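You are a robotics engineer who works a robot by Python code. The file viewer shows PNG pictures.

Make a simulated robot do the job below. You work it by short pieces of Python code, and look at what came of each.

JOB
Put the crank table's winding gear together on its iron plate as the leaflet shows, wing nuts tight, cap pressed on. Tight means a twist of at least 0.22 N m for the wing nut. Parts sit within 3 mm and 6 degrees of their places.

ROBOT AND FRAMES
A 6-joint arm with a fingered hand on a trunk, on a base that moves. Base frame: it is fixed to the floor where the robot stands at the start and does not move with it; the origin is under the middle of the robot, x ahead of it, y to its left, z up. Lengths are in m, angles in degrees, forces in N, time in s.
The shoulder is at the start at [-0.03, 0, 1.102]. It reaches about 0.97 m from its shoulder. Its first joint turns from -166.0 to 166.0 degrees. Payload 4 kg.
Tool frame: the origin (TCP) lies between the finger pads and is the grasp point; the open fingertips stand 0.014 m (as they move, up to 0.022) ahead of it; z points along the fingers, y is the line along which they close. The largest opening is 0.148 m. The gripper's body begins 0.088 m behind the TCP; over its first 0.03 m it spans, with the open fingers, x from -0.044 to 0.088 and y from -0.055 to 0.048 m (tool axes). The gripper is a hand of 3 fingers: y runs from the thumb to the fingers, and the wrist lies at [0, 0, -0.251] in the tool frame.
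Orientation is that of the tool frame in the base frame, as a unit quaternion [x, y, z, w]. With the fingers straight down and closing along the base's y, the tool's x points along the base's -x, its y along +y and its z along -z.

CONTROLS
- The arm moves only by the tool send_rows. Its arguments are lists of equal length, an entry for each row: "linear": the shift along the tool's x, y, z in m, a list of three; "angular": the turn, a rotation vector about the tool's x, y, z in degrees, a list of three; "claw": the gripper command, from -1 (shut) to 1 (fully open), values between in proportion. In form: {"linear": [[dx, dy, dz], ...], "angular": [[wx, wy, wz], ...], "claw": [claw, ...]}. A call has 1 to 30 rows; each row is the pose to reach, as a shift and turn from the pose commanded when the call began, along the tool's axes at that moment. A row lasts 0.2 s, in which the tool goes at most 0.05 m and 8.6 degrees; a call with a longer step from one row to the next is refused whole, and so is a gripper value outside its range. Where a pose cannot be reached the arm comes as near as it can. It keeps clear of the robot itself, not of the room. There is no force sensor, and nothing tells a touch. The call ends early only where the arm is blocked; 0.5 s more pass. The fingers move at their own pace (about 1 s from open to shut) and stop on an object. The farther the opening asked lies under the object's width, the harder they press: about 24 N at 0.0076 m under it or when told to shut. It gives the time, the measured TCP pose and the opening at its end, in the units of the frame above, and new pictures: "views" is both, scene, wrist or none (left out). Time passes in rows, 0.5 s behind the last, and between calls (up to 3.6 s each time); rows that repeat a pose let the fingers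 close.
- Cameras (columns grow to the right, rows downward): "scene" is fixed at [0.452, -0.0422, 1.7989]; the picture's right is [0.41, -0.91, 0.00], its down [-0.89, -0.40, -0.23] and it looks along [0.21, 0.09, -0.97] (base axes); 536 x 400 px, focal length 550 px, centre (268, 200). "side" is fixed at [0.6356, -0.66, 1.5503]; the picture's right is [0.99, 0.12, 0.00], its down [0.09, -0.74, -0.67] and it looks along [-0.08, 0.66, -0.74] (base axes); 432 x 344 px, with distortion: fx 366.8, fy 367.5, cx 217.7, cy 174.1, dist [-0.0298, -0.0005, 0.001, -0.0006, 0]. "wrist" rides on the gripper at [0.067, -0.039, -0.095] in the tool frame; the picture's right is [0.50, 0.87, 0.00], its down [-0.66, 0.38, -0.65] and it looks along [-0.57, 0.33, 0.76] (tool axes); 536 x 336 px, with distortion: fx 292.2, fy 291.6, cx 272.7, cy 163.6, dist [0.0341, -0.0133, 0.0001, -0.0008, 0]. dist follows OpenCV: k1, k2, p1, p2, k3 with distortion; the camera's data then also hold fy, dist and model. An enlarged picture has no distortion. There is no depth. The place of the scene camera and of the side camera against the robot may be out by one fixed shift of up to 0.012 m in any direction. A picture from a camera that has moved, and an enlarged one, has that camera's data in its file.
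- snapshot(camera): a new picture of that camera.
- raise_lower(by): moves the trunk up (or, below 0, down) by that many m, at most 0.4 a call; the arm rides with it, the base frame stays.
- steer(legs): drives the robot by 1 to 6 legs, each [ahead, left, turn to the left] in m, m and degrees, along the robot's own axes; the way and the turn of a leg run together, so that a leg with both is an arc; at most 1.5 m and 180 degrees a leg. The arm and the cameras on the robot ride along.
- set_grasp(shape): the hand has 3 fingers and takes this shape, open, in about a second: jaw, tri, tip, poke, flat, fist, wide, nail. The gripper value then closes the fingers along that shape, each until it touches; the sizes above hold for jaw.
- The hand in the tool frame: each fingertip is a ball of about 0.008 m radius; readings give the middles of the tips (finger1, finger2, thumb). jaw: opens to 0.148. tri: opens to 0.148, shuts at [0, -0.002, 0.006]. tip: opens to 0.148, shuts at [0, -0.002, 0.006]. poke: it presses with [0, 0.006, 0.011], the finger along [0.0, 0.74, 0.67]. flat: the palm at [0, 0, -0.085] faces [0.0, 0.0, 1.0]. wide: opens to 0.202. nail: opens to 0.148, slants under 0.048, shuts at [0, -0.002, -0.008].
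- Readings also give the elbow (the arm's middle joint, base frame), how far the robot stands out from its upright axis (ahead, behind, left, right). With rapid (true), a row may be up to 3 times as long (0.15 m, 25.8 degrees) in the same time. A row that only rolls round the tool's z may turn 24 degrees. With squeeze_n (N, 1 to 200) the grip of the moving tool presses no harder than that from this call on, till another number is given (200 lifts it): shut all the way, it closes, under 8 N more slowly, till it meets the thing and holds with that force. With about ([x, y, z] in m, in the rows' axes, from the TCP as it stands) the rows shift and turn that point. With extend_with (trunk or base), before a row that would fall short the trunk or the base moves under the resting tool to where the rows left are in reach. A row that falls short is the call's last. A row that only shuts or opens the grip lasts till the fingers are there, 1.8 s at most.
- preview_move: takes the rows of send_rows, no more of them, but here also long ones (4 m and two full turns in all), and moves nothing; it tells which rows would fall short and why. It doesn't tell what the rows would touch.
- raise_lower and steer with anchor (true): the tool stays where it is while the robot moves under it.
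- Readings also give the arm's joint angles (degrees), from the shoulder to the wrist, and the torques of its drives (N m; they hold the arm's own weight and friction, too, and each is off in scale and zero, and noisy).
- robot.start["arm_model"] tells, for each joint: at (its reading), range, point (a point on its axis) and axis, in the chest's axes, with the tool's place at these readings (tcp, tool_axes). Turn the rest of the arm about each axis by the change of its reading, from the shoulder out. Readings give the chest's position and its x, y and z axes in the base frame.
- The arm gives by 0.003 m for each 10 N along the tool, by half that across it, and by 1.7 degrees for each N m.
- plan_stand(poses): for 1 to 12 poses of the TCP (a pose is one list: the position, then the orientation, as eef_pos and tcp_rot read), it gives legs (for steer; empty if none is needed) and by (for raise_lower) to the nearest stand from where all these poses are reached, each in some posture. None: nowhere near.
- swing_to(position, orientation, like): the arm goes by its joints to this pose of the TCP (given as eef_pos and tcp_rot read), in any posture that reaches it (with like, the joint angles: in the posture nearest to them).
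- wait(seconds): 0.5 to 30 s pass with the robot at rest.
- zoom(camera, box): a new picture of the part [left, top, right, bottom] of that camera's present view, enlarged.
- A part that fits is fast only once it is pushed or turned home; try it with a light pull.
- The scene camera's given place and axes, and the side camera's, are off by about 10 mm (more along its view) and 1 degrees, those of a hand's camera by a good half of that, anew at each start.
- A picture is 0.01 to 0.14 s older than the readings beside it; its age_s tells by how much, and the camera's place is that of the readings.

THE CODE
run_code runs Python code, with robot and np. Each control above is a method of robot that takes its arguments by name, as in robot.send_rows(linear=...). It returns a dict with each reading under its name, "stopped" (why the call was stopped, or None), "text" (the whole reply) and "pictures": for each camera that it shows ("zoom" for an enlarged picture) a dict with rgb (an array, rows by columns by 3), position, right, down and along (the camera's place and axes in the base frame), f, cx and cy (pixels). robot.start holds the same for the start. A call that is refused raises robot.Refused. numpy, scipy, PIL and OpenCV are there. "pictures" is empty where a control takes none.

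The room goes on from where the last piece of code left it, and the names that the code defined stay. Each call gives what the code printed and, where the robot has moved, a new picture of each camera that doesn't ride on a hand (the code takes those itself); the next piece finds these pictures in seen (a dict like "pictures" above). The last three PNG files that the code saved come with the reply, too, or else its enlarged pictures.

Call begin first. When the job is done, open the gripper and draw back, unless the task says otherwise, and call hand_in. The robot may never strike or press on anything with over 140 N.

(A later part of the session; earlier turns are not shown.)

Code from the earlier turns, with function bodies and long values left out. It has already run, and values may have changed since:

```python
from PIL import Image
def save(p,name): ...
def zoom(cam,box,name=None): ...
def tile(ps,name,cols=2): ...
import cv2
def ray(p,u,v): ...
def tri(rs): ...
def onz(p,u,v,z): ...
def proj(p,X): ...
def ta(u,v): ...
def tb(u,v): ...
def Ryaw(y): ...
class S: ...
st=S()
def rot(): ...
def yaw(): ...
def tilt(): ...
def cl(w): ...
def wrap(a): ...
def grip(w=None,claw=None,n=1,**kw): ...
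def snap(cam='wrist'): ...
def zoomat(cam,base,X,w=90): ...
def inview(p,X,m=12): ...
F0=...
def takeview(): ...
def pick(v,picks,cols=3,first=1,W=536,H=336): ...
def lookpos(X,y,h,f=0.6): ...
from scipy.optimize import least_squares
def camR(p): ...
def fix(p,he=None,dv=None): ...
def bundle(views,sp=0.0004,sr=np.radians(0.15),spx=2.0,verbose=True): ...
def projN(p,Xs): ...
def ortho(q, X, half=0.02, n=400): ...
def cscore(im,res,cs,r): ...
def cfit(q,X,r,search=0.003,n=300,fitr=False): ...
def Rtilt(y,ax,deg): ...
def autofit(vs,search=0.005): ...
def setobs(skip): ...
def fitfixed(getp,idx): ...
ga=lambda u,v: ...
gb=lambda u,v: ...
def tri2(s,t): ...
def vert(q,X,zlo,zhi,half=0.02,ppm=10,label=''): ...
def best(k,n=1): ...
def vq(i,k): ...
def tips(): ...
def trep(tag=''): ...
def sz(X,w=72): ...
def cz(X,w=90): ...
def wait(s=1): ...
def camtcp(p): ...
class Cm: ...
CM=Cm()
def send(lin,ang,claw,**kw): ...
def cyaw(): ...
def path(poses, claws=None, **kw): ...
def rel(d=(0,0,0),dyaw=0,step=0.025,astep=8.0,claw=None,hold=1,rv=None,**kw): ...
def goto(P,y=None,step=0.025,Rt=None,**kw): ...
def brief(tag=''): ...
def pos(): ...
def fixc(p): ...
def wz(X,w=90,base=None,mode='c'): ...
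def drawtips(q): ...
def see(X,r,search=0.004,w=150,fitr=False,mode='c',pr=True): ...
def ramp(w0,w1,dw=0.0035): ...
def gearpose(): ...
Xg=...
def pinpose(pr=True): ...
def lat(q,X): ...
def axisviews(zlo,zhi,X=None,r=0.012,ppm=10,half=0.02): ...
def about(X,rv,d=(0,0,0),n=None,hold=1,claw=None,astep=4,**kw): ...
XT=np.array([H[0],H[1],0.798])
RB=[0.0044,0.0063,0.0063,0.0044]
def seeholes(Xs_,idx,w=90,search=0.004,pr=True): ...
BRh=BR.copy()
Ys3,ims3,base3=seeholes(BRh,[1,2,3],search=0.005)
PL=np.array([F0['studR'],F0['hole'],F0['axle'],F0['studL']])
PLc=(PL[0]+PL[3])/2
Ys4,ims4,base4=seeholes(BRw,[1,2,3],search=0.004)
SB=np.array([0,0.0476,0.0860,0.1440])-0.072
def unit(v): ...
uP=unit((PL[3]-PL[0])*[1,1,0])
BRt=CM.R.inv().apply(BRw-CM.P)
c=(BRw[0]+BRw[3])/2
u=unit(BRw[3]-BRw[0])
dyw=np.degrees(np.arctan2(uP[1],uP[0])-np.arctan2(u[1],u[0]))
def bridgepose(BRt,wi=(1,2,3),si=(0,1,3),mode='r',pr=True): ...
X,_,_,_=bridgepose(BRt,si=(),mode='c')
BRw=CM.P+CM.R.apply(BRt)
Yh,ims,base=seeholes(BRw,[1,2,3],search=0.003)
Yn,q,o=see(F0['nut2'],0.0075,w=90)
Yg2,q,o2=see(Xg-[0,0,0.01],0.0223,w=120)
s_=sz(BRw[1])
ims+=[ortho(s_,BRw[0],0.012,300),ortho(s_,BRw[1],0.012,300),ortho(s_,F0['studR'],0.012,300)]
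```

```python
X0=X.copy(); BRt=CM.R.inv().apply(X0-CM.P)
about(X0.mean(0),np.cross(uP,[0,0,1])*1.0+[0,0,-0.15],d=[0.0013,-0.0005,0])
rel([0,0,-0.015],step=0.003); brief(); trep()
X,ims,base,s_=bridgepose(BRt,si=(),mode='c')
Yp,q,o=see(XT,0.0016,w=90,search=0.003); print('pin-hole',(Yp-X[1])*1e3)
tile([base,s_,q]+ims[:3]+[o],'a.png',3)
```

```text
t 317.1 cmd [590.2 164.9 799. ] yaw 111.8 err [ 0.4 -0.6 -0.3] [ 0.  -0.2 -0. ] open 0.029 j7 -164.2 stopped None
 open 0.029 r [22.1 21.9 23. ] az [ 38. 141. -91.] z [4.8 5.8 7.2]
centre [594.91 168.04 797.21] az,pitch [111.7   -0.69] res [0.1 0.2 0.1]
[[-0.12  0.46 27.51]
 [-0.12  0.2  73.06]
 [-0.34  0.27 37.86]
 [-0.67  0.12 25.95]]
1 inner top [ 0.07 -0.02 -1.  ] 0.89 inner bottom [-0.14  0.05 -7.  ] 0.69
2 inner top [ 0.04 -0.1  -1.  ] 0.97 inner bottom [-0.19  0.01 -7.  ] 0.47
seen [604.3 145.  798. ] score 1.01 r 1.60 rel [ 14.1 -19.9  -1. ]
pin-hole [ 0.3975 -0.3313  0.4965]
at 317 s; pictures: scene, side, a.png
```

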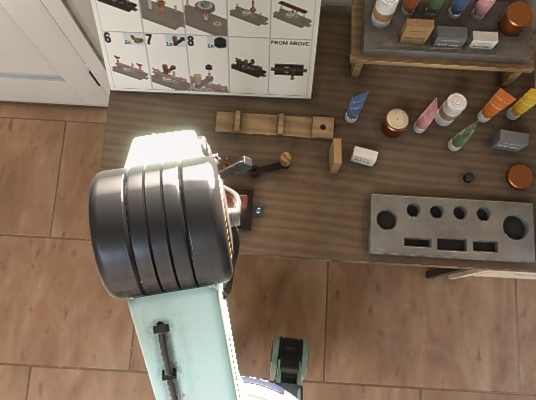

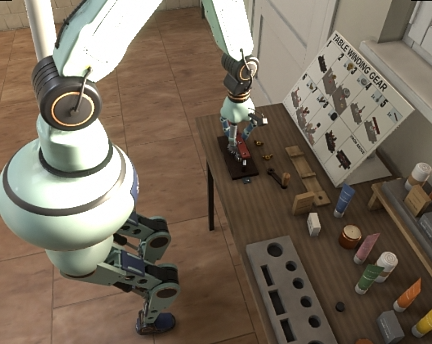

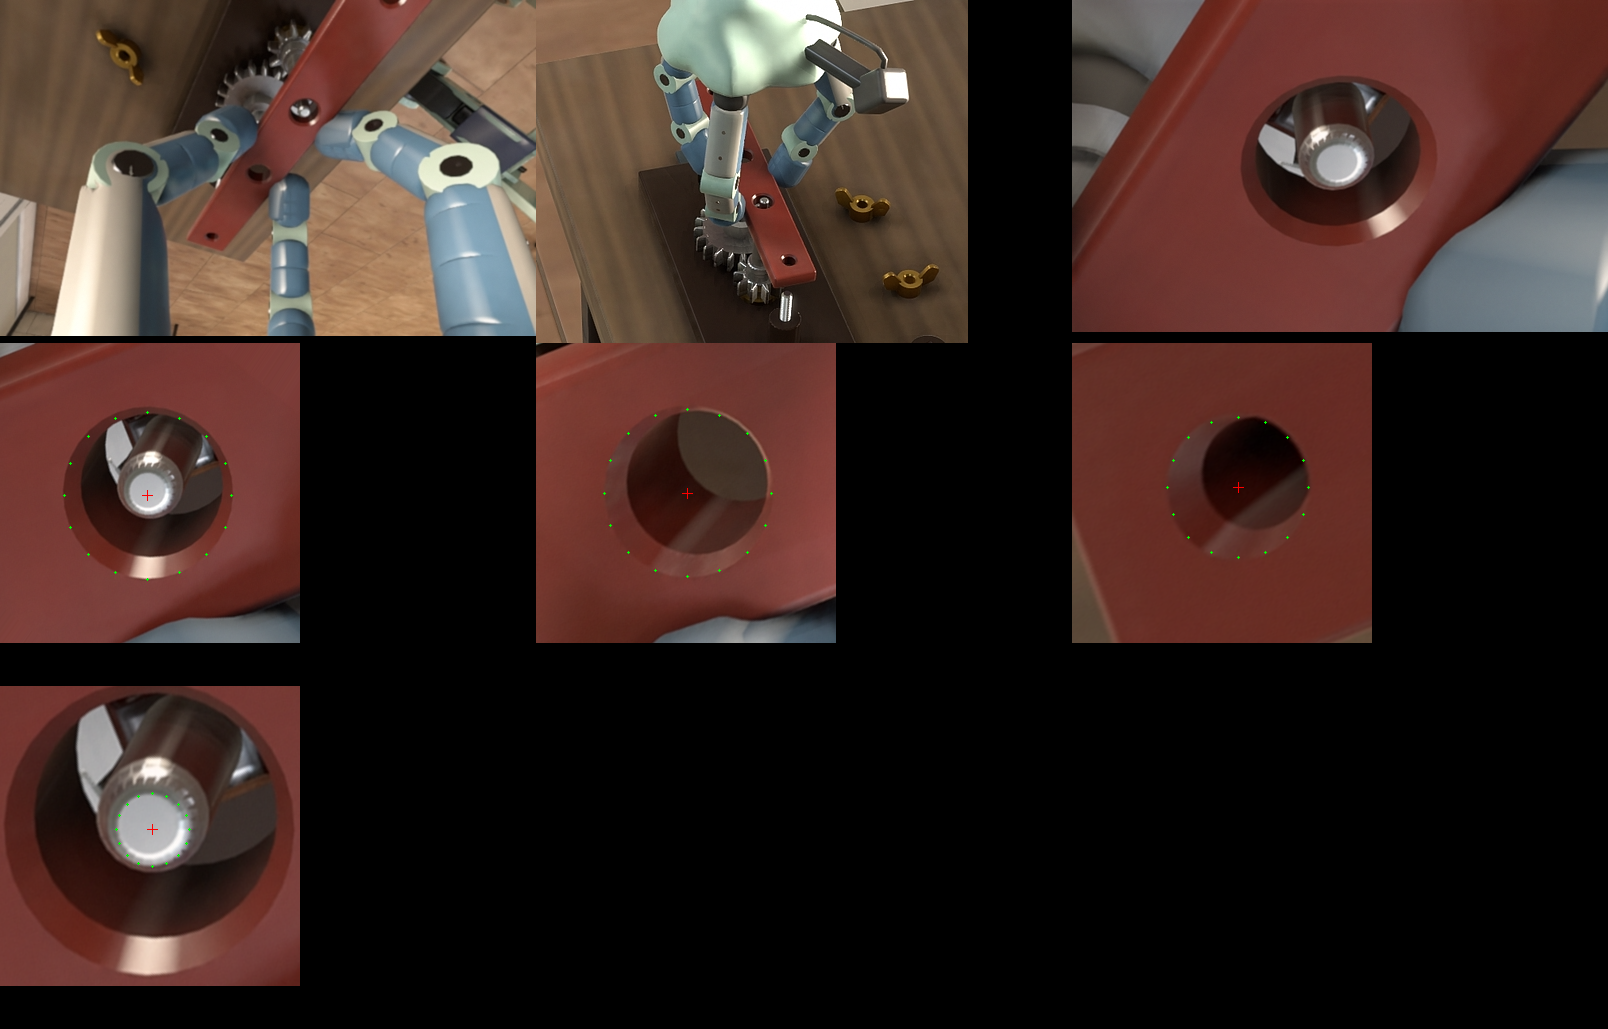

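```python
BRt=CM.R.inv().apply(X-CM.P)
about(X[1],np.cross(uP,[0,0,1])*0.5+[0,0,-0.2],d=[0.0003,-0.0002,0])
def inhand(X): return ((X-(CM.P+CM.R.apply(BRt)))*1e3).round(1).tolist()
rel([0,0,-0.017],step=0.0015); brief(); trep()
X,ims,base,s_=bridgepose(BRt,si=(),mode='c'); print(inhand(X)); out=[base,s_,ims[2]]
if np.abs(np.array(inhand(X))).max()<2.5 and np.abs((X-PL)[:,:2]).max()<0.0013:
    rel([0,0,-0.008],step=0.001); brief(); trep()
    X,ims,base,s_=bridgepose(BRt,si=(),mode='c'); print(inhand(X)); out+=[base,s_,ims[2]]
tile(out,'a.png',3)
```

```text
t 320.5 cmd [590.6 164.8 782.2] yaw 111.6 err [ 0.4 -0.8 -0.6] [ 0.  -0.1 -0. ] open 0.0294 j7 -166.0 stopped None
 open 0.0294 r [21.  21.9 23. ] az [ 37. 147. -91.] z [5.1 5.9 7.2]
centre [595.93 167.88 780.83] az,pitch [111.31  -0.12] res [0.8 1.8 0.5]
[[ 0.44  0.12 10.41]
 [ 0.74 -0.01 56.44]
 [ 0.77  0.15 21.61]
 [ 0.81  0.15 10.28]]
1 inner top [-0.39 -0.83 -1.  ] 0.73 inner bottom [-1.48  0.42 -7.  ] 0.3
2 inner top [-0.01  0.   -1.  ] 0.75 inner bottom [-0.25  0.08 -7.  ] 0.46
[[0.4, -0.1, 0.3], [0.6, -0.0, 0.4], [0.7, 0.0, 0.4], [0.9, 0.1, 0.5]]
 t 322.4 cmd [590.6 164.8 774.2] yaw 111.6 err [ 0.1  1.1 -1.2] [ 0.  -0.1 -0. ] open 0.0288 j7 -166.0 stopped None
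 open 0.0288 r [21.  21.5 23. ] az [ 37. 141. -91.] z [5.1 4.8 7.2]
centre [595.81 167.7  772.75] az,pitch [111.87  -0.21] res [0.4 0.7 0.3]
[[ 0.97  0.2   2.44]
 [ 0.84 -0.11 48.4 ]
 [ 0.52 -0.08 13.51]
 [ 0.03 -0.29  2.1 ]]
1 inner top [ 0.04  0.05 -1.  ] 0.66 inner bottom [-1.52  0.64 -7.  ] 0.25
2 inner top [-0.05 -0.03 -1.  ] 0.72 inner bottom [-0.25  0.05 -7.  ] 0.36
[[1.0, 0.0, 0.3], [0.7, -0.1, 0.3], [0.4, -0.2, 0.3], [0.1, -0.3, 0.3]]
at 322 s; pictures: scene, side, a.png
```

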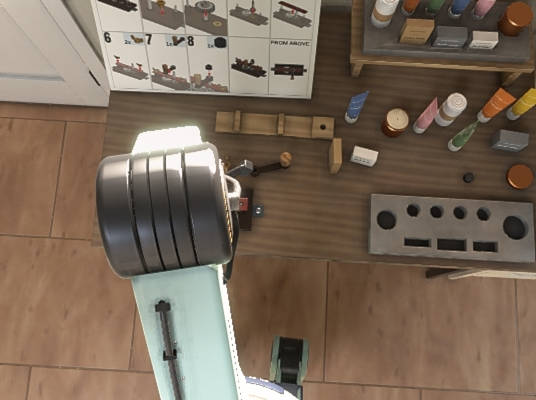

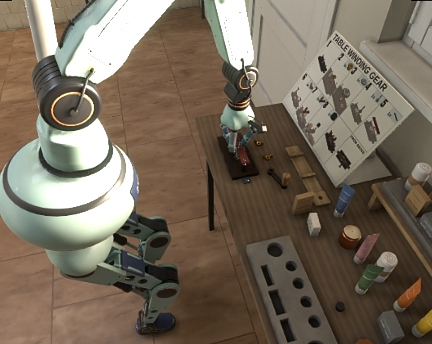

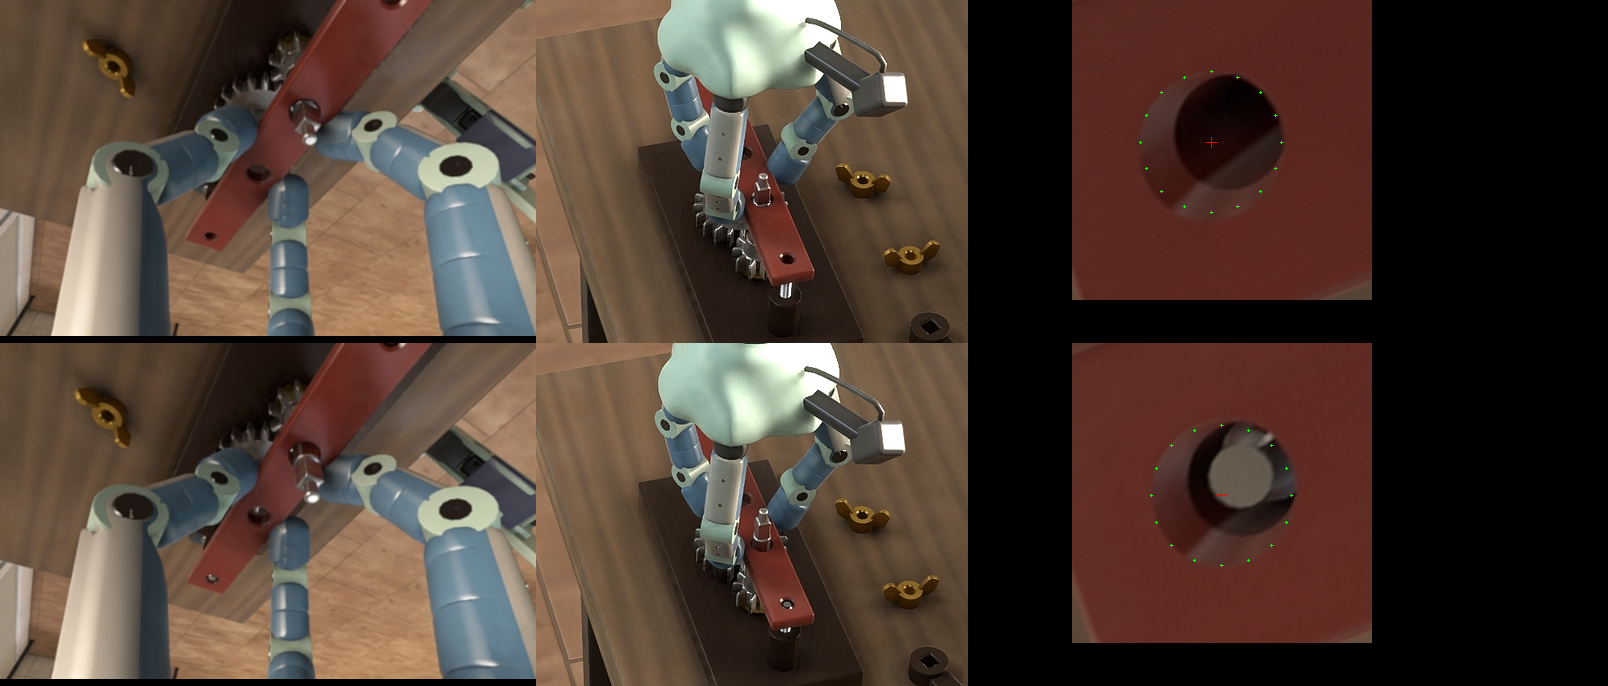

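```python
rel([0,0,-0.008],step=0.001); brief(); trep()
X,ims,base,s_=bridgepose(BRt,si=(),mode='c',pr=False); print(inhand(X),X[:,2]); out=[base,s_,ims[1]]
if np.abs(np.array(inhand(X))).max()<2.5:
    rel([0,0,-0.0065],step=0.001); brief(); trep()
    X,ims,base,s_=bridgepose(BRt,si=(),mode='c',pr=False); print(inhand(X),X[:,2]); out+=[base,s_,ims[1]]
tile(out,'a.png',3)
```

```text
t 324.3 cmd [590.6 164.8 766.2] yaw 111.6 err [-0.2 -0.1  0.1] [ 0.  -0.1 -0. ] open 0.0288 j7 -165.9 stopped None
 open 0.0288 r [21.  21.5 23. ] az [ 37. 141. -91.] z [5.1 4.8 7.2]
[[0.9, -0.1, 0.8], [0.7, -0.1, 0.5], [0.6, -0.2, 0.2], [0.4, -0.3, -0.2]] [0.7655 0.765  0.7646 0.7639]
 t 326.2 cmd [590.6 164.8 759.7] yaw 111.6 err [-0.4 -1.4  0.2] [-0.1 -0.2 -0. ] open 0.0291 j7 -165.6 stopped None
 open 0.0291 r [21.  20.7 23. ] az [ 37. 145. -91.] z [5.1 3.9 7.2]
[[-0.2, -0.2, 0.1], [0.1, -0.1, 0.2], [0.4, 0.0, 0.2], [0.8, 0.2, 0.3]] [0.7583 0.7582 0.7581 0.758 ]
at 326 s; pictures: scene, side, a.png
```

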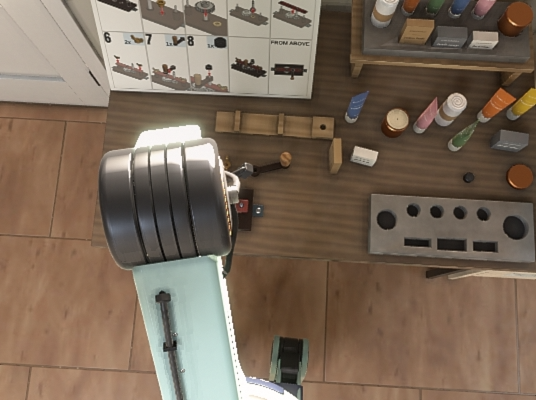

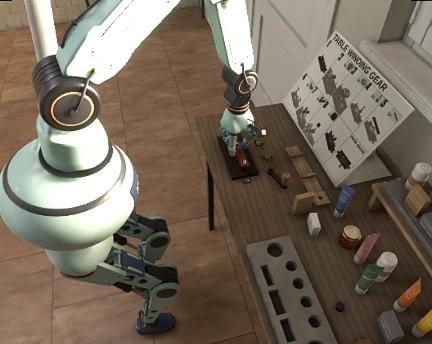

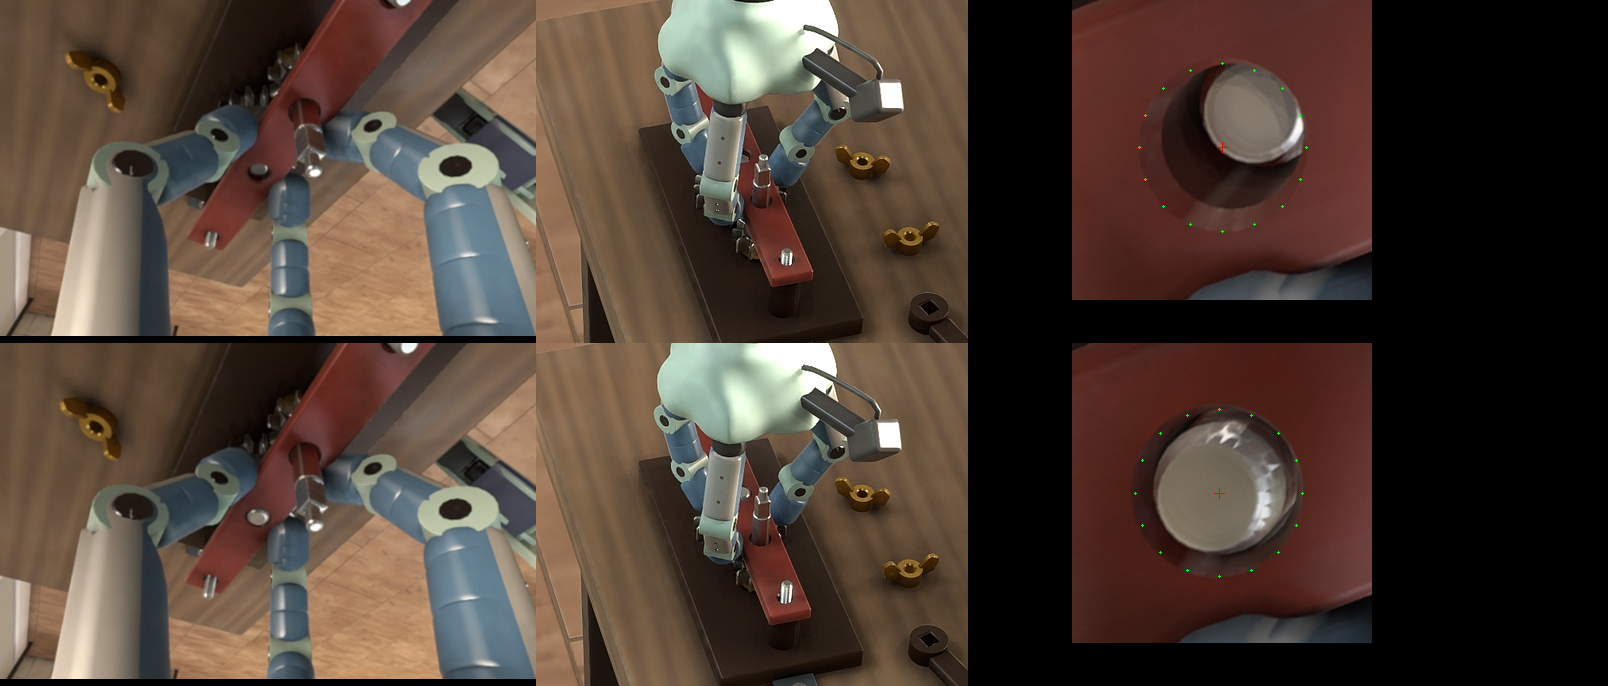

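```python
ramp(0.028,0.052); wait(0.5); trep()
rel([0,0,0.075],step=0.01); 
grip(0.09)
goto([0.60,0.15,0.835],-8.5); brief()
b=snap(); s_=sz([0.595,0.168,0.755],w=90)
qL=wz(F0['studL']-[0,0,0.012],w=90,base=b); qR=wz(F0['studR']-[0,0,0.012],w=90,base=b)
qn1=wz(F0['nut1'],w=90,base=b); qn2=wz(F0['nut2'],w=90,base=b)
tile([b,s_,qL,qR,ortho(qn1,F0['nut1']+[0,0,0.008],0.022,330),ortho(qn2,F0['nut2']+[0,0,0.008],0.022,330)],'a.png',3)
tile([vert(qL,F0['studL'],0.735,0.78,0.02),vert(qR,F0['studR'],0.735,0.78,0.02),vert(s_,F0['studR'],0.735,0.78,0.02)],'b.png',3)
```

```text
open 0.0516 r [33.5 33.6 34. ] az [ 30. 149. -90.] z [6.1 5.4 5.6]
 t 335.5 cmd [600. 150. 835.] yaw -8.5 err [ 0.3 -0.7 -1.5] [-0.  -0.3 -0.4] open 0.0894 j7 -44.5 stopped None
at 336 s; pictures: scene, side, a.png, b.png
```

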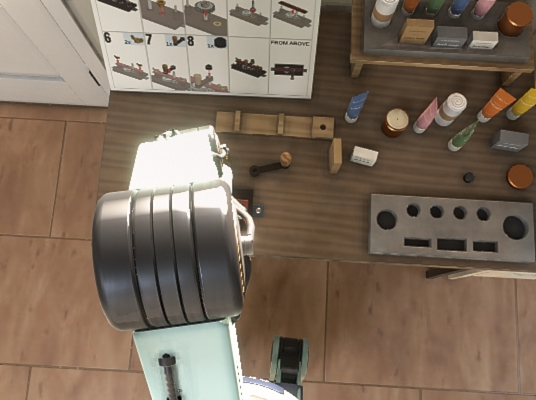

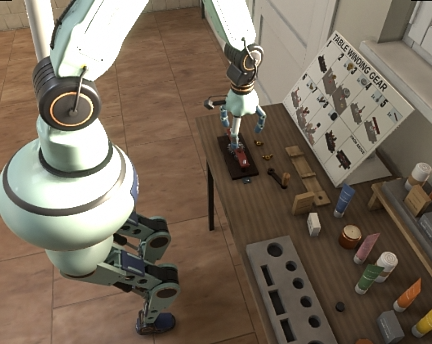

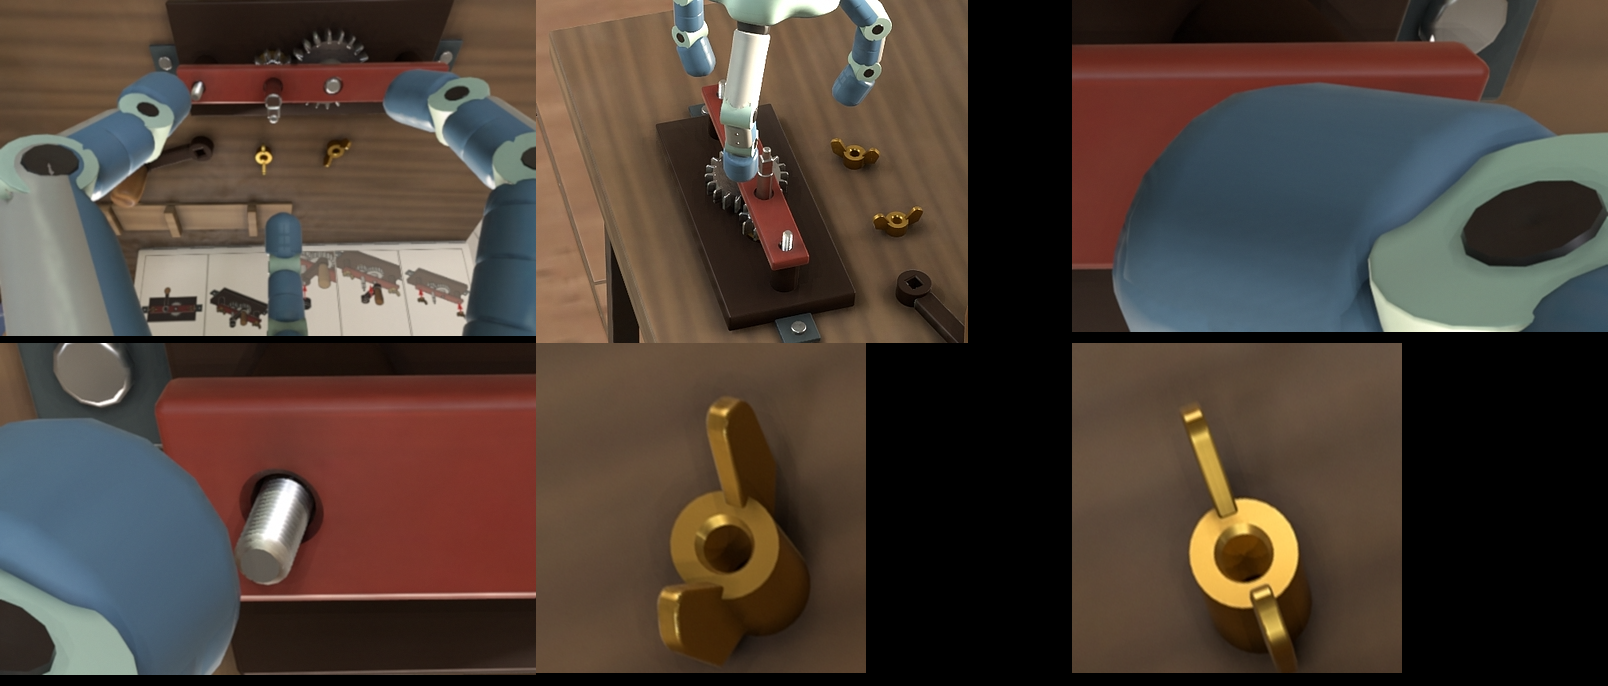

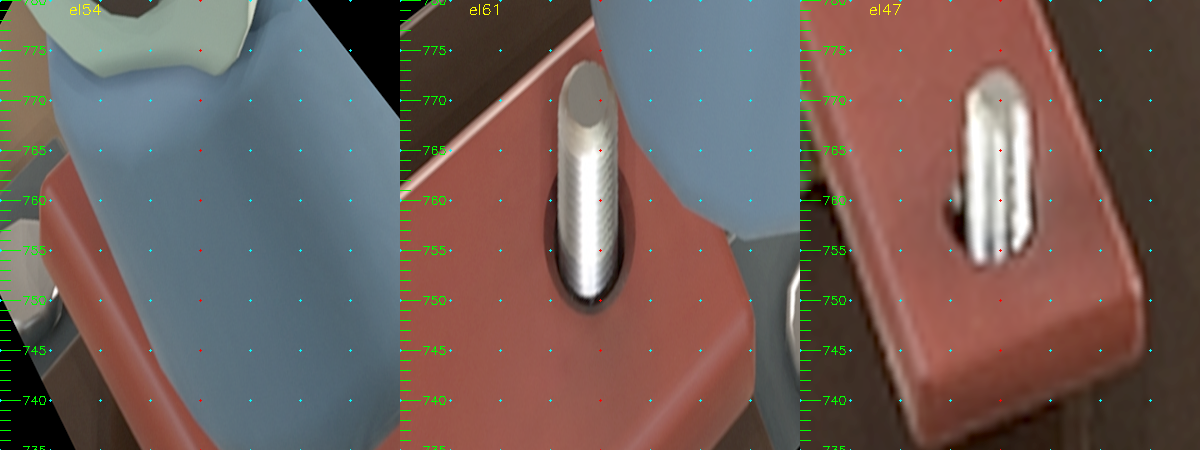

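```python
N1=F0['nut1'].copy()
goto([N1[0],N1[1],0.835],-15.9); ramp(0.09,0.038,dw=0.006); wait(0.5)
goto([N1[0],N1[1],0.75],-15.9,step=0.015); brief(); trep()
Y,q,o=see(N1,0.0075,w=150)
def ey(): return CM.R.apply([0,1,0])*[1,1,0]
P=Y+0.0007*ey()
goto([P[0],P[1],0.7242],-15.9,step=0.005); brief()
Y,q,o=see(N1,0.0075,w=170)
tile([drawtips(q),ortho(q,Y+[0,0,0.007],0.025,330),sz(N1+[0,0,0.02])],'a.png',3)
```

```text
t 343.0 cmd [661.6 230.  750. ] yaw -15.9 err [-0.8  0.  -0.3] [ 0.2 -0.   0. ] open 0.0377 j7 -34.1 stopped None
 open 0.0377 r [26.6 26.3 27.5] az [ 30. 150. -90.] z [5.8 6.  5.8]
seen [661.8 230.9 719.4] score 0.89 r 7.50 rel [  0.3   0.9 -30.6]
 t 344.6 cmd [662.  231.6 724.2] yaw -15.9 err [-1.1 -1.6  0.7] [ 0.2 -0.   0. ] open 0.0377 j7 -33.8 stopped None
seen [661.9 231.3 719.4] score 1.15 r 7.50 rel [-0.1 -0.3 -4.8]
at 345 s; pictures: scene, side, a.png
```

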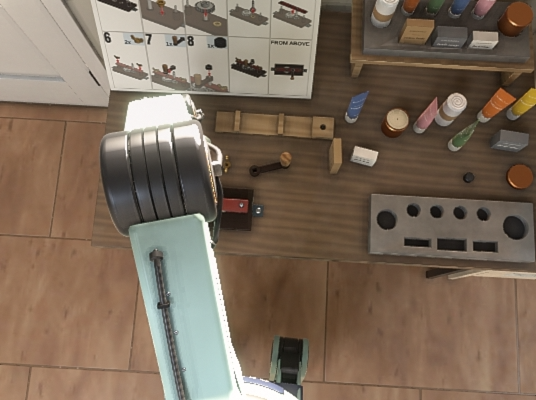

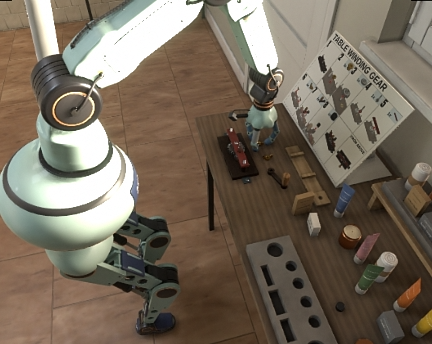

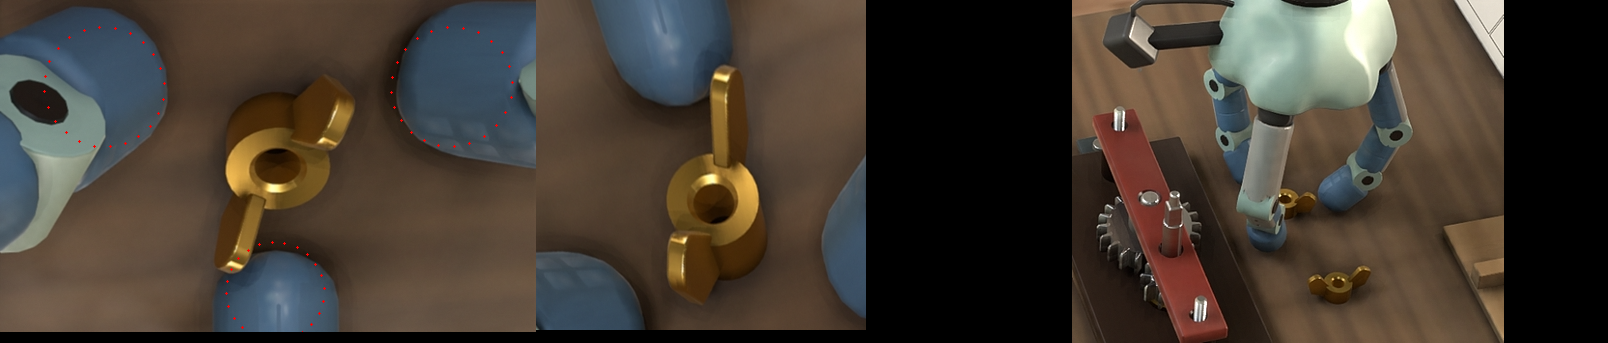

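```python
grip(claw=-1,squeeze_n=3,n=1); trep(); wait(1); trep(); brief()
Y0,q0,o0=see(N1,0.0041,w=150); i0=drawtips(q0)
rel([0,0,0.012],step=0.003); wait(0.5); trep()
Y1,q1,o1=see(Y0+[0,0,0.012],0.0041,w=150)
tile([i0,o0,q1,o1,sz(N1+[0,0,0.02])],'a.png',3)
```

```text
open 0.0213 r [18.9 19.1 18.6] az [ 33. 148. -92.] z [5.8 5.9 6.2]
 open 0.009 r [11.6 11.7 14.7] az [ 37. 145. -89.] z [6.1 6.  6.3]
 t 346.3 cmd [662.  231.6 724.2] yaw -15.9 err [-1.3 -1.9  1. ] [ 0.2 -0.   0. ] open 0.009 j7 -33.7 stopped None
seen [661.1 229.8 719.4] score 1.18 r 4.10 rel [-0.9 -1.7 -4.8]
 open 0.0097 r [11.5 11.6 14.6] az [ 27. 148. -90.] z [5.8 4.9 7.3]
seen [661.3 229.8 731.4] score 0.83 r 4.10 rel [-0.7 -1.7 -4.8]
at 348 s; pictures: scene, side, a.png
```

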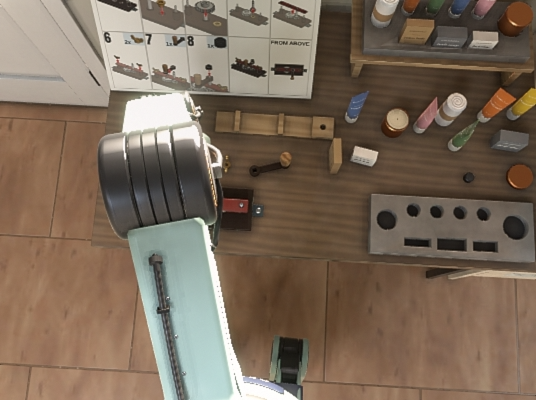

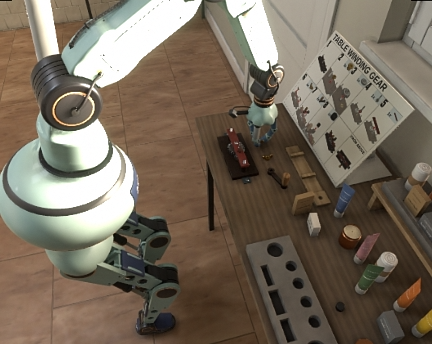

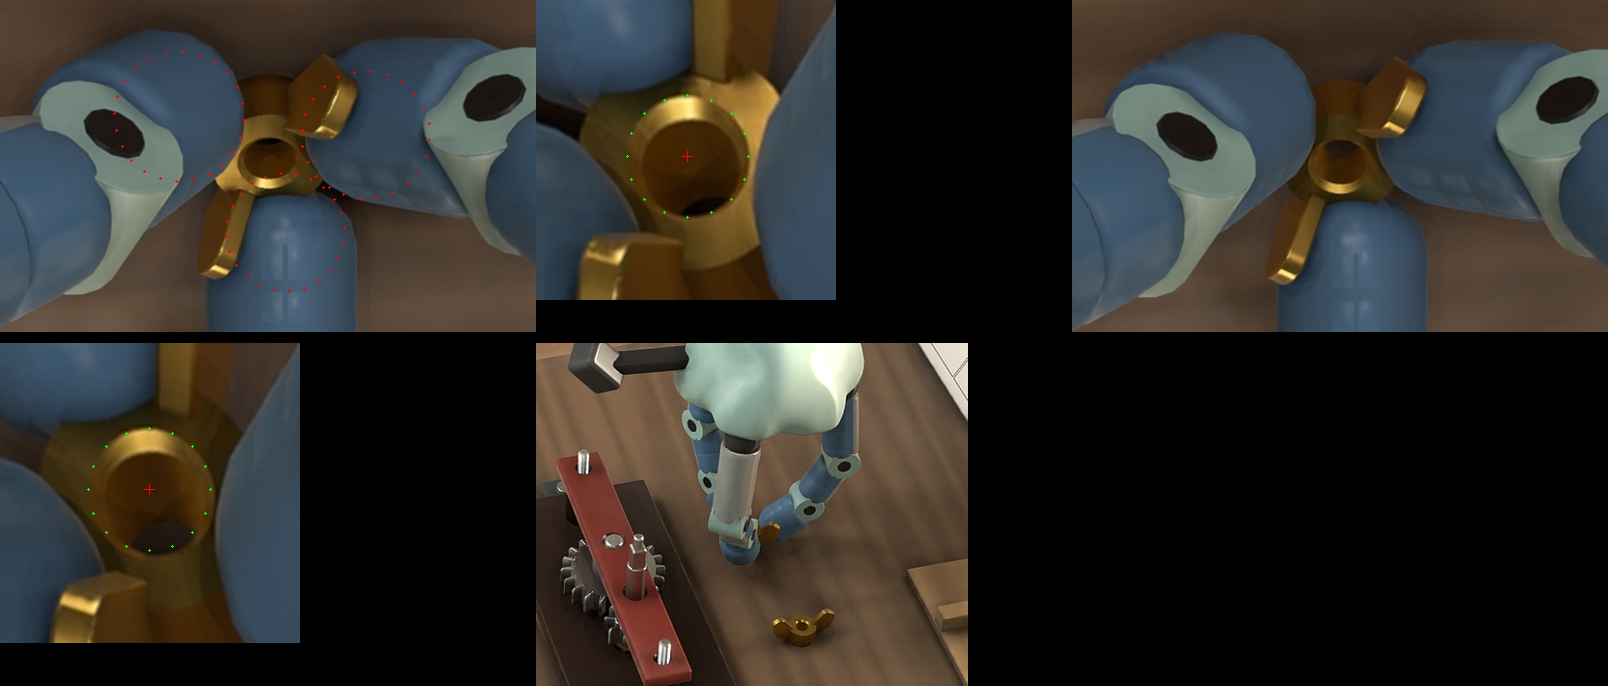

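```python
def nutfit(q,X,search=0.003,pr=True):
    Y,s0,o0,r0=cfit(q,X,0.0041,search,fitr=True)
    Yt,s1,o1,_=cfit(q,Y-[0,0,0.001],0.00315,0.0007); Yb,s2,o2,_=cfit(q,Y-[0,0,0.008],0.00315,0.0015); Yh,s3,o3,_=cfit(q,Y-[0,0,0.009],0.0075,0.0015)
    if pr: print('top',(Y*1e3).round(2),'r %.2f'%(r0*1e3),'inner',((Yt-Y)*1e3).round(2),round(s1,2),'bottom',((Yb-Y)*1e3).round(2),round(s2,2),'hub bottom',((Yh-Y)*1e3).round(2),round(s3,2))
    return Y,[o0,o1,o2,o3]
_,i1=nutfit(q,Y); _,i2=nutfit(q0,Y0); q1=wz(Y1,w=90); Y1,i3=nutfit(q1,Y1)
tile(i1+i2+i3,'a.png',4)
tile([ortho(q,Y+[0,0,0.0075],0.022,440),ortho(wz(Y1,w=150),Y1+[0,0,0.0075],0.022,440)],'b.png',2)
```

```text
top [662.1  231.33 719.44] r 4.10 inner [ 0.01 -0.19 -1.  ] 0.86 bottom [ 1.43 -0.32 -8.  ] 0.28 hub bottom [ 0.   -0.03 -9.  ] 0.46
top [661.11 229.81 719.44] r 4.08 inner [ 0.02 -0.14 -1.  ] 0.78 bottom [ 1.15  0.07 -8.  ] 0.39 hub bottom [-0.08  0.   -9.  ] 0.26
top [661.25 229.83 731.44] r 4.17 inner [ 0.29  0.17 -1.  ] 0.64 bottom [ 0.56  0.14 -8.  ] 0.38 hub bottom [ 0.11  0.39 -9.  ] 0.22
at 348 s; pictures: a.png, b.png
```

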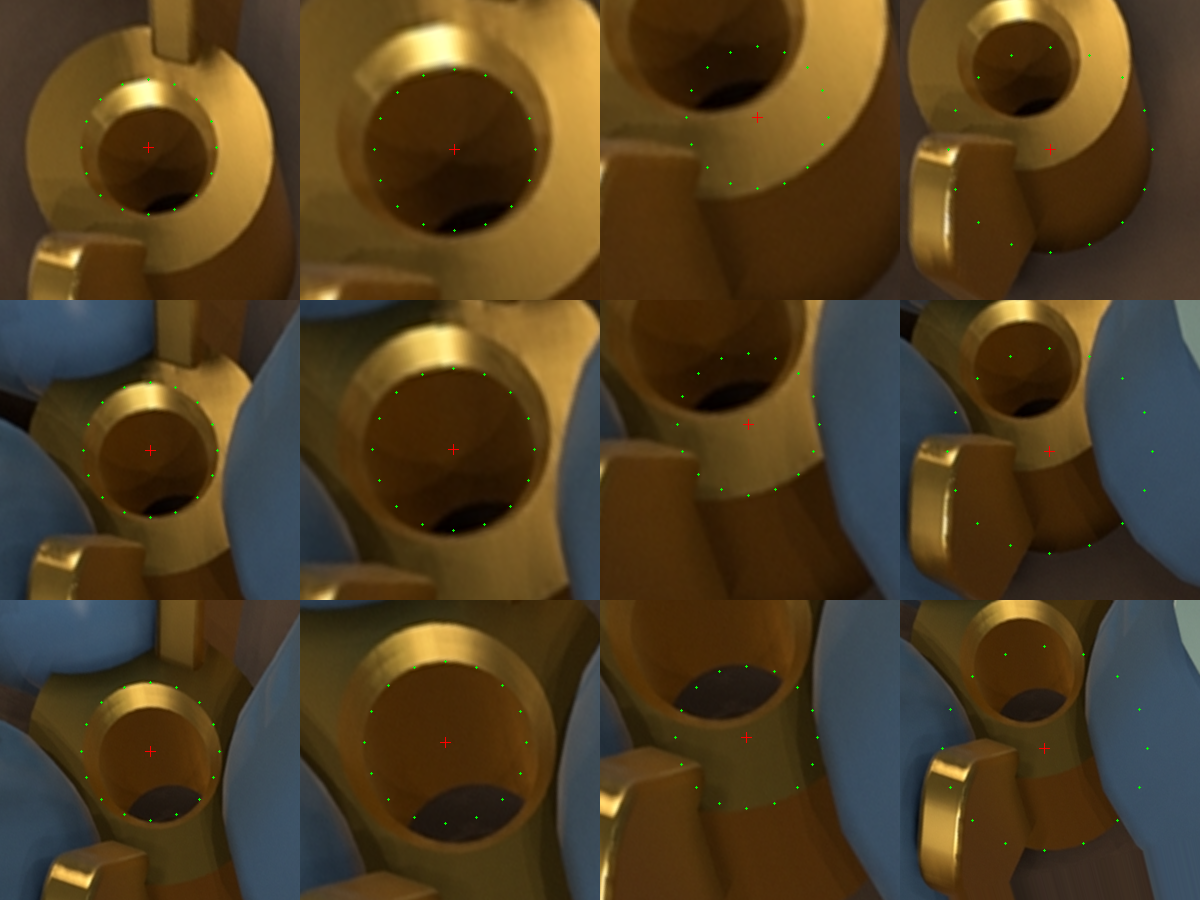

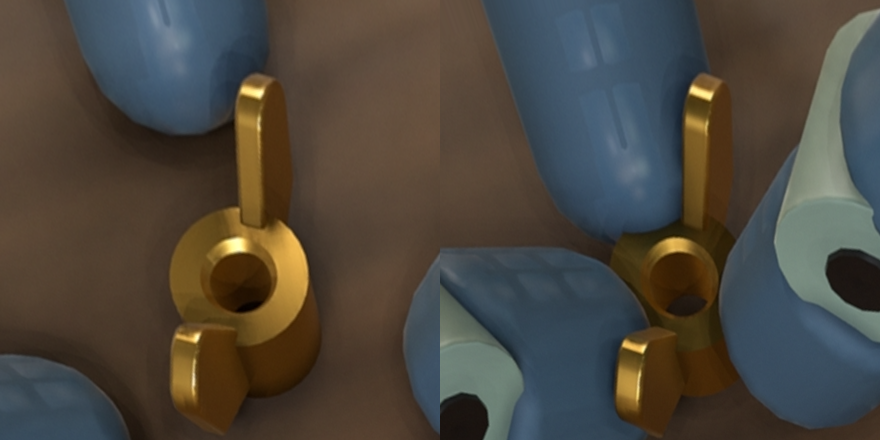

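```python
nut_t=CM.R.inv().apply(Y1-CM.P)     # hub top centre in tool frame
def nutw(): return CM.P+CM.R.apply(nut_t)
SL=F0['studL'].copy(); SR=F0['studR'].copy()
rel([0,0,0.82-CM.P[2]],step=0.012)
about(nutw(),[-3.0,0.3,0])
d=SL-nutw(); about(nutw(),[0,0,120],d=[d[0],d[1],0],astep=6)
rel([0,0,0.800-nutw()[2]],step=0.007); brief(); trep()
base=snap(); q1=wz(nutw(),w=90,base=base); Yn,i3=nutfit(q1,nutw())
qs=wz(SL,w=90,base=base); Ys,sc,o,_=cfit(qs,SL,0.002,0.003); print('stud',Ys*1e3,sc,(Ys-Yn)*1e3)
tile([base,qs,o]+i3+[sz(SL+[0,0,0.02])],'a.png',4)
```

```text
t 356.0 cmd [566.8 234.5 804.7] yaw 104.1 err [-0.3 -0.2 -0.5] [ 0.1  0.1 -0.3] open 0.0094 j7 -136.1 stopped None
 open 0.0094 r [11.5 11.9 14.6] az [ 27. 153. -90.] z [5.8 5.9 7.3]
top [569.32 234.62 800.  ] r 4.15 inner [-0.18  0.29 -1.  ] 0.62 bottom [-0.25  0.38 -8.  ] 0.64 hub bottom [-0.22  0.09 -9.  ] 0.33
stud [568.0922 235.287  770.3885] 0.7562013531747989 [ -1.2263   0.6692 -29.6115]
at 356 s; pictures: scene, side
```

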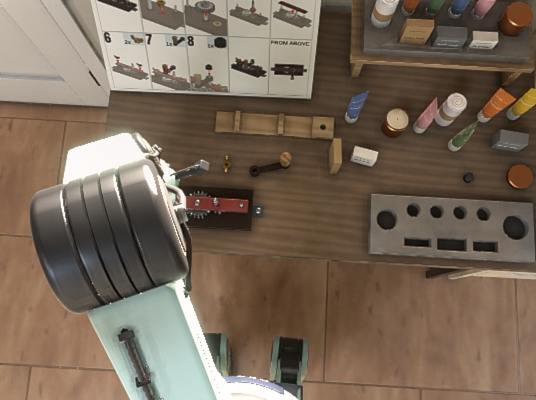

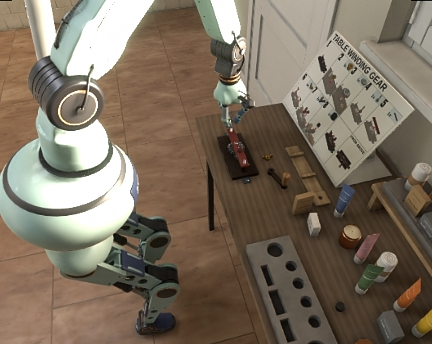

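```python
def tile(ps,name,cols=2):
    ims=[p['rgb'] if isinstance(p,dict) else p for p in ps]
    rows=[ims[i:i+cols] for i in range(0,len(ims),cols)]
    W=max(sum(i.shape[1] for i in r) for r in rows); Hh=sum(max(i.shape[0] for i in r) for r in rows)
    o=np.zeros((Hh,W,3),np.uint8); y=0
    for r in rows:
        x=0
        for i in r: o[y:y+i.shape[0],x:x+i.shape[1]]=i; x+=i.shape[1]
        y+=max(i.shape[0] for i in r)
    if max(o.shape)>1900: s=1900/max(o.shape); o=cv2.resize(o,None,fx=s,fy=s,interpolation=cv2.INTER_AREA)
    Image.fromarray(o).save(name)
nut_t=CM.R.inv().apply(Yn-CM.P)
d=Ys-Yn; rel([d[0]+0.0002,d[1]-0.0002,0.7817-nutw()[2]],step=0.004); brief()
base=snap(); q1=wz(nutw()-[0,0,0.006],w=90,base=base); Yn,i3=nutfit(q1,nutw())
Yc,sc,o,_=cfit(wz([SL[0],SL[1],0.7584],w=90,base=base),[SL[0],SL[1],0.7584],0.0044,0.003); print(Yc*1e3,sc)
s_=sz(SL+[0,0,0.02])
tile([base,q1,o,vert(q1,Yn,0.75,0.795),vert(s_,SL,0.75,0.795),s_],'a.png',3)
```

```text
t 357.5 cmd [565.8 235.  786.4] yaw 104.1 err [-1.1 -2.1 -0.8] [ 0.1  0.1 -0.3] open 0.0094 j7 -134.1 stopped None
top [568.28 235.15 781.7 ] r 4.12 inner [-0.16  0.22 -1.  ] 0.6 bottom [-0.32  0.27 -8.  ] 0.54 hub bottom [-0.16  0.08 -9.  ] 0.3
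[569.7047 236.3806 758.4   ] 0.5506593718586372
at 358 s; pictures: scene, side, a.png
```

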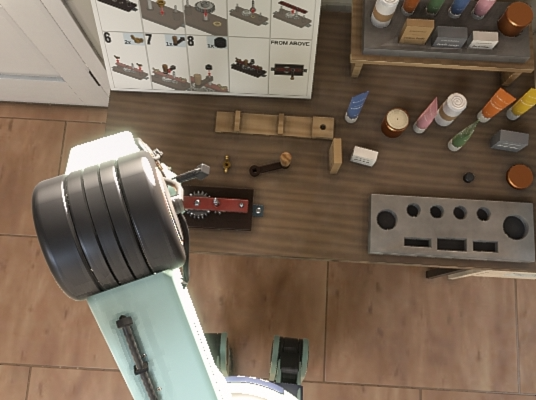

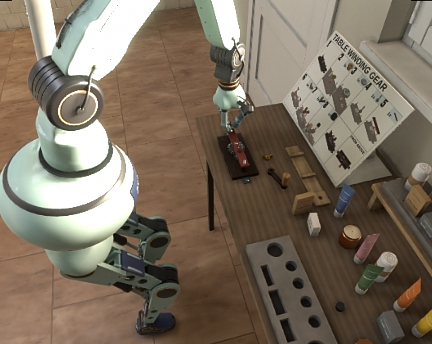

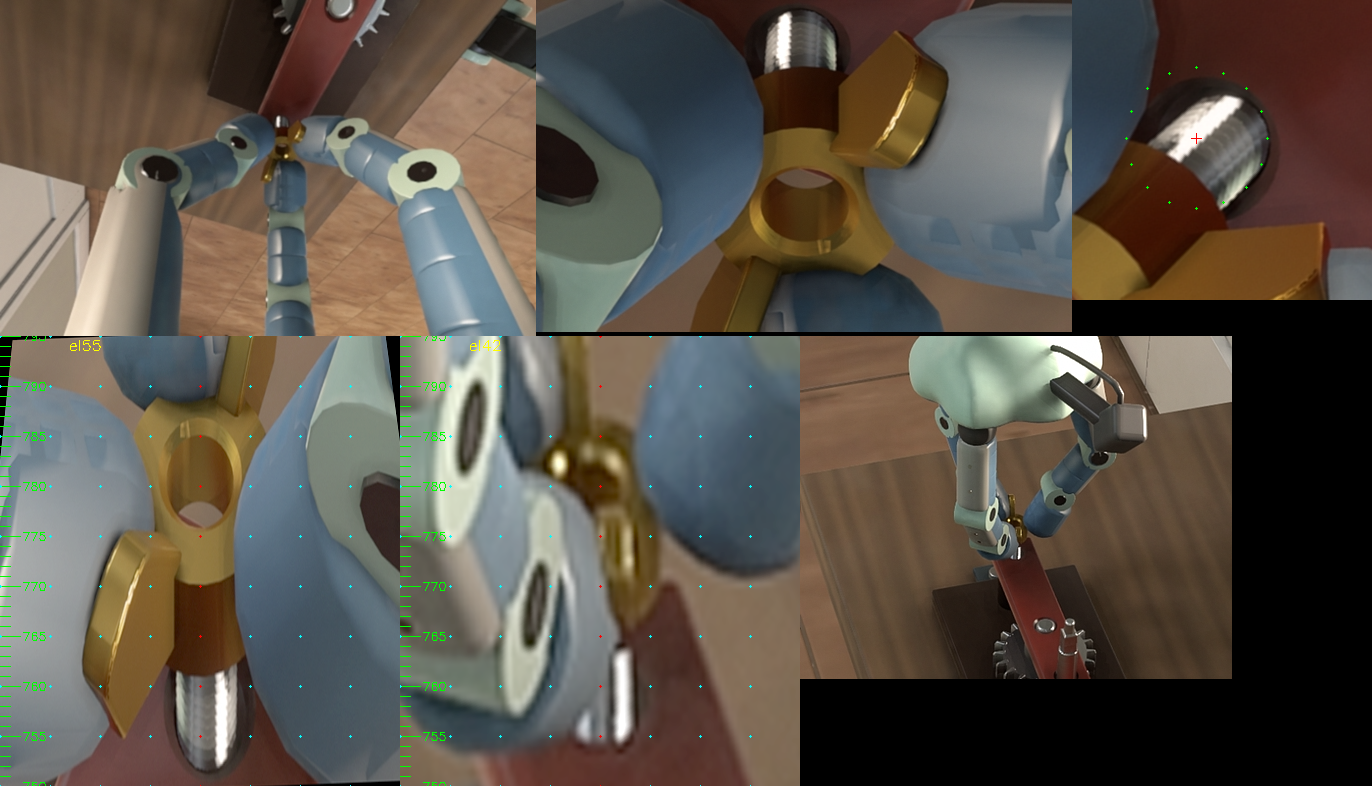

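```python
nut_t=CM.R.inv().apply(Yn-CM.P)
rel([0.0007,0,0])
def vdir():
    a=np.radians(cyaw()+30); return np.array([np.cos(a),np.sin(a),0])
def nutcheck():
    q=wz(nutw(),w=90); Y,sc,o,_=cfit(q,nutw(),0.0041,0.004); e=Y-nutw(); v=vdir()
    print('nut z(cmd) %.1f'%(nutw()[2]*1e3),'along %.2f lat %.2f'%(e@v*1e3,np.cross(v,e)[2]*1e3),'sc %.2f'%sc,'zerr %.1f'%((pos()-CM.P)[2]*1e3),'tq',st.r['joint torques'],'tipz',(tips()[:,2]*1e3).round(1))
    return e@v,q
ims=[]
for i in range(6):
    rel([0,0,-0.0015],step=0.00075); a,q=nutcheck(); ims.append(q)
    if a>0.0009: break
tile(ims,'a.png',3)
```

```text
nut z(cmd) 780.2 along -0.05 lat 0.03 sc 0.83 zerr 0.6 tq [-1.25, -18.24, 0.11, -3.66, -0.07, -0.04, 0.02] tipz [5.8 5.9 7.3]
nut z(cmd) 778.7 along -0.02 lat 0.04 sc 0.90 zerr 1.8 tq [-1.49, -18.06, -0.09, -3.32, -0.05, -0.2, 0.02] tipz [5.8 5.9 7.3]
nut z(cmd) 777.2 along -0.06 lat 0.02 sc 0.83 zerr -0.1 tq [-1.44, -18.27, 0.11, -3.69, -0.11, -0.16, -0.02] tipz [5.8 5.9 7.3]
nut z(cmd) 775.7 along -0.14 lat 0.06 sc 0.88 zerr 0.6 tq [-1.42, -18.73, -0.07, -2.84, -0.05, -0.1, 0.01] tipz [5.8 5.9 7.3]
nut z(cmd) 774.2 along -0.20 lat 0.04 sc 0.86 zerr 0.1 tq [-0.89, -17.87, -0.05, -3.38, -0.07, -0.11, -0.01] tipz [5.8 5.9 7.3]
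nut z(cmd) 772.7 along -0.38 lat 0.01 sc 0.95 zerr 0.2 tq [-1.21, -18.26, 0.06, -2.92, -0.04, -0.13, -0.08] tipz [5.8 5.7 7.3]
at 362 s; pictures: scene, side, a.png
```

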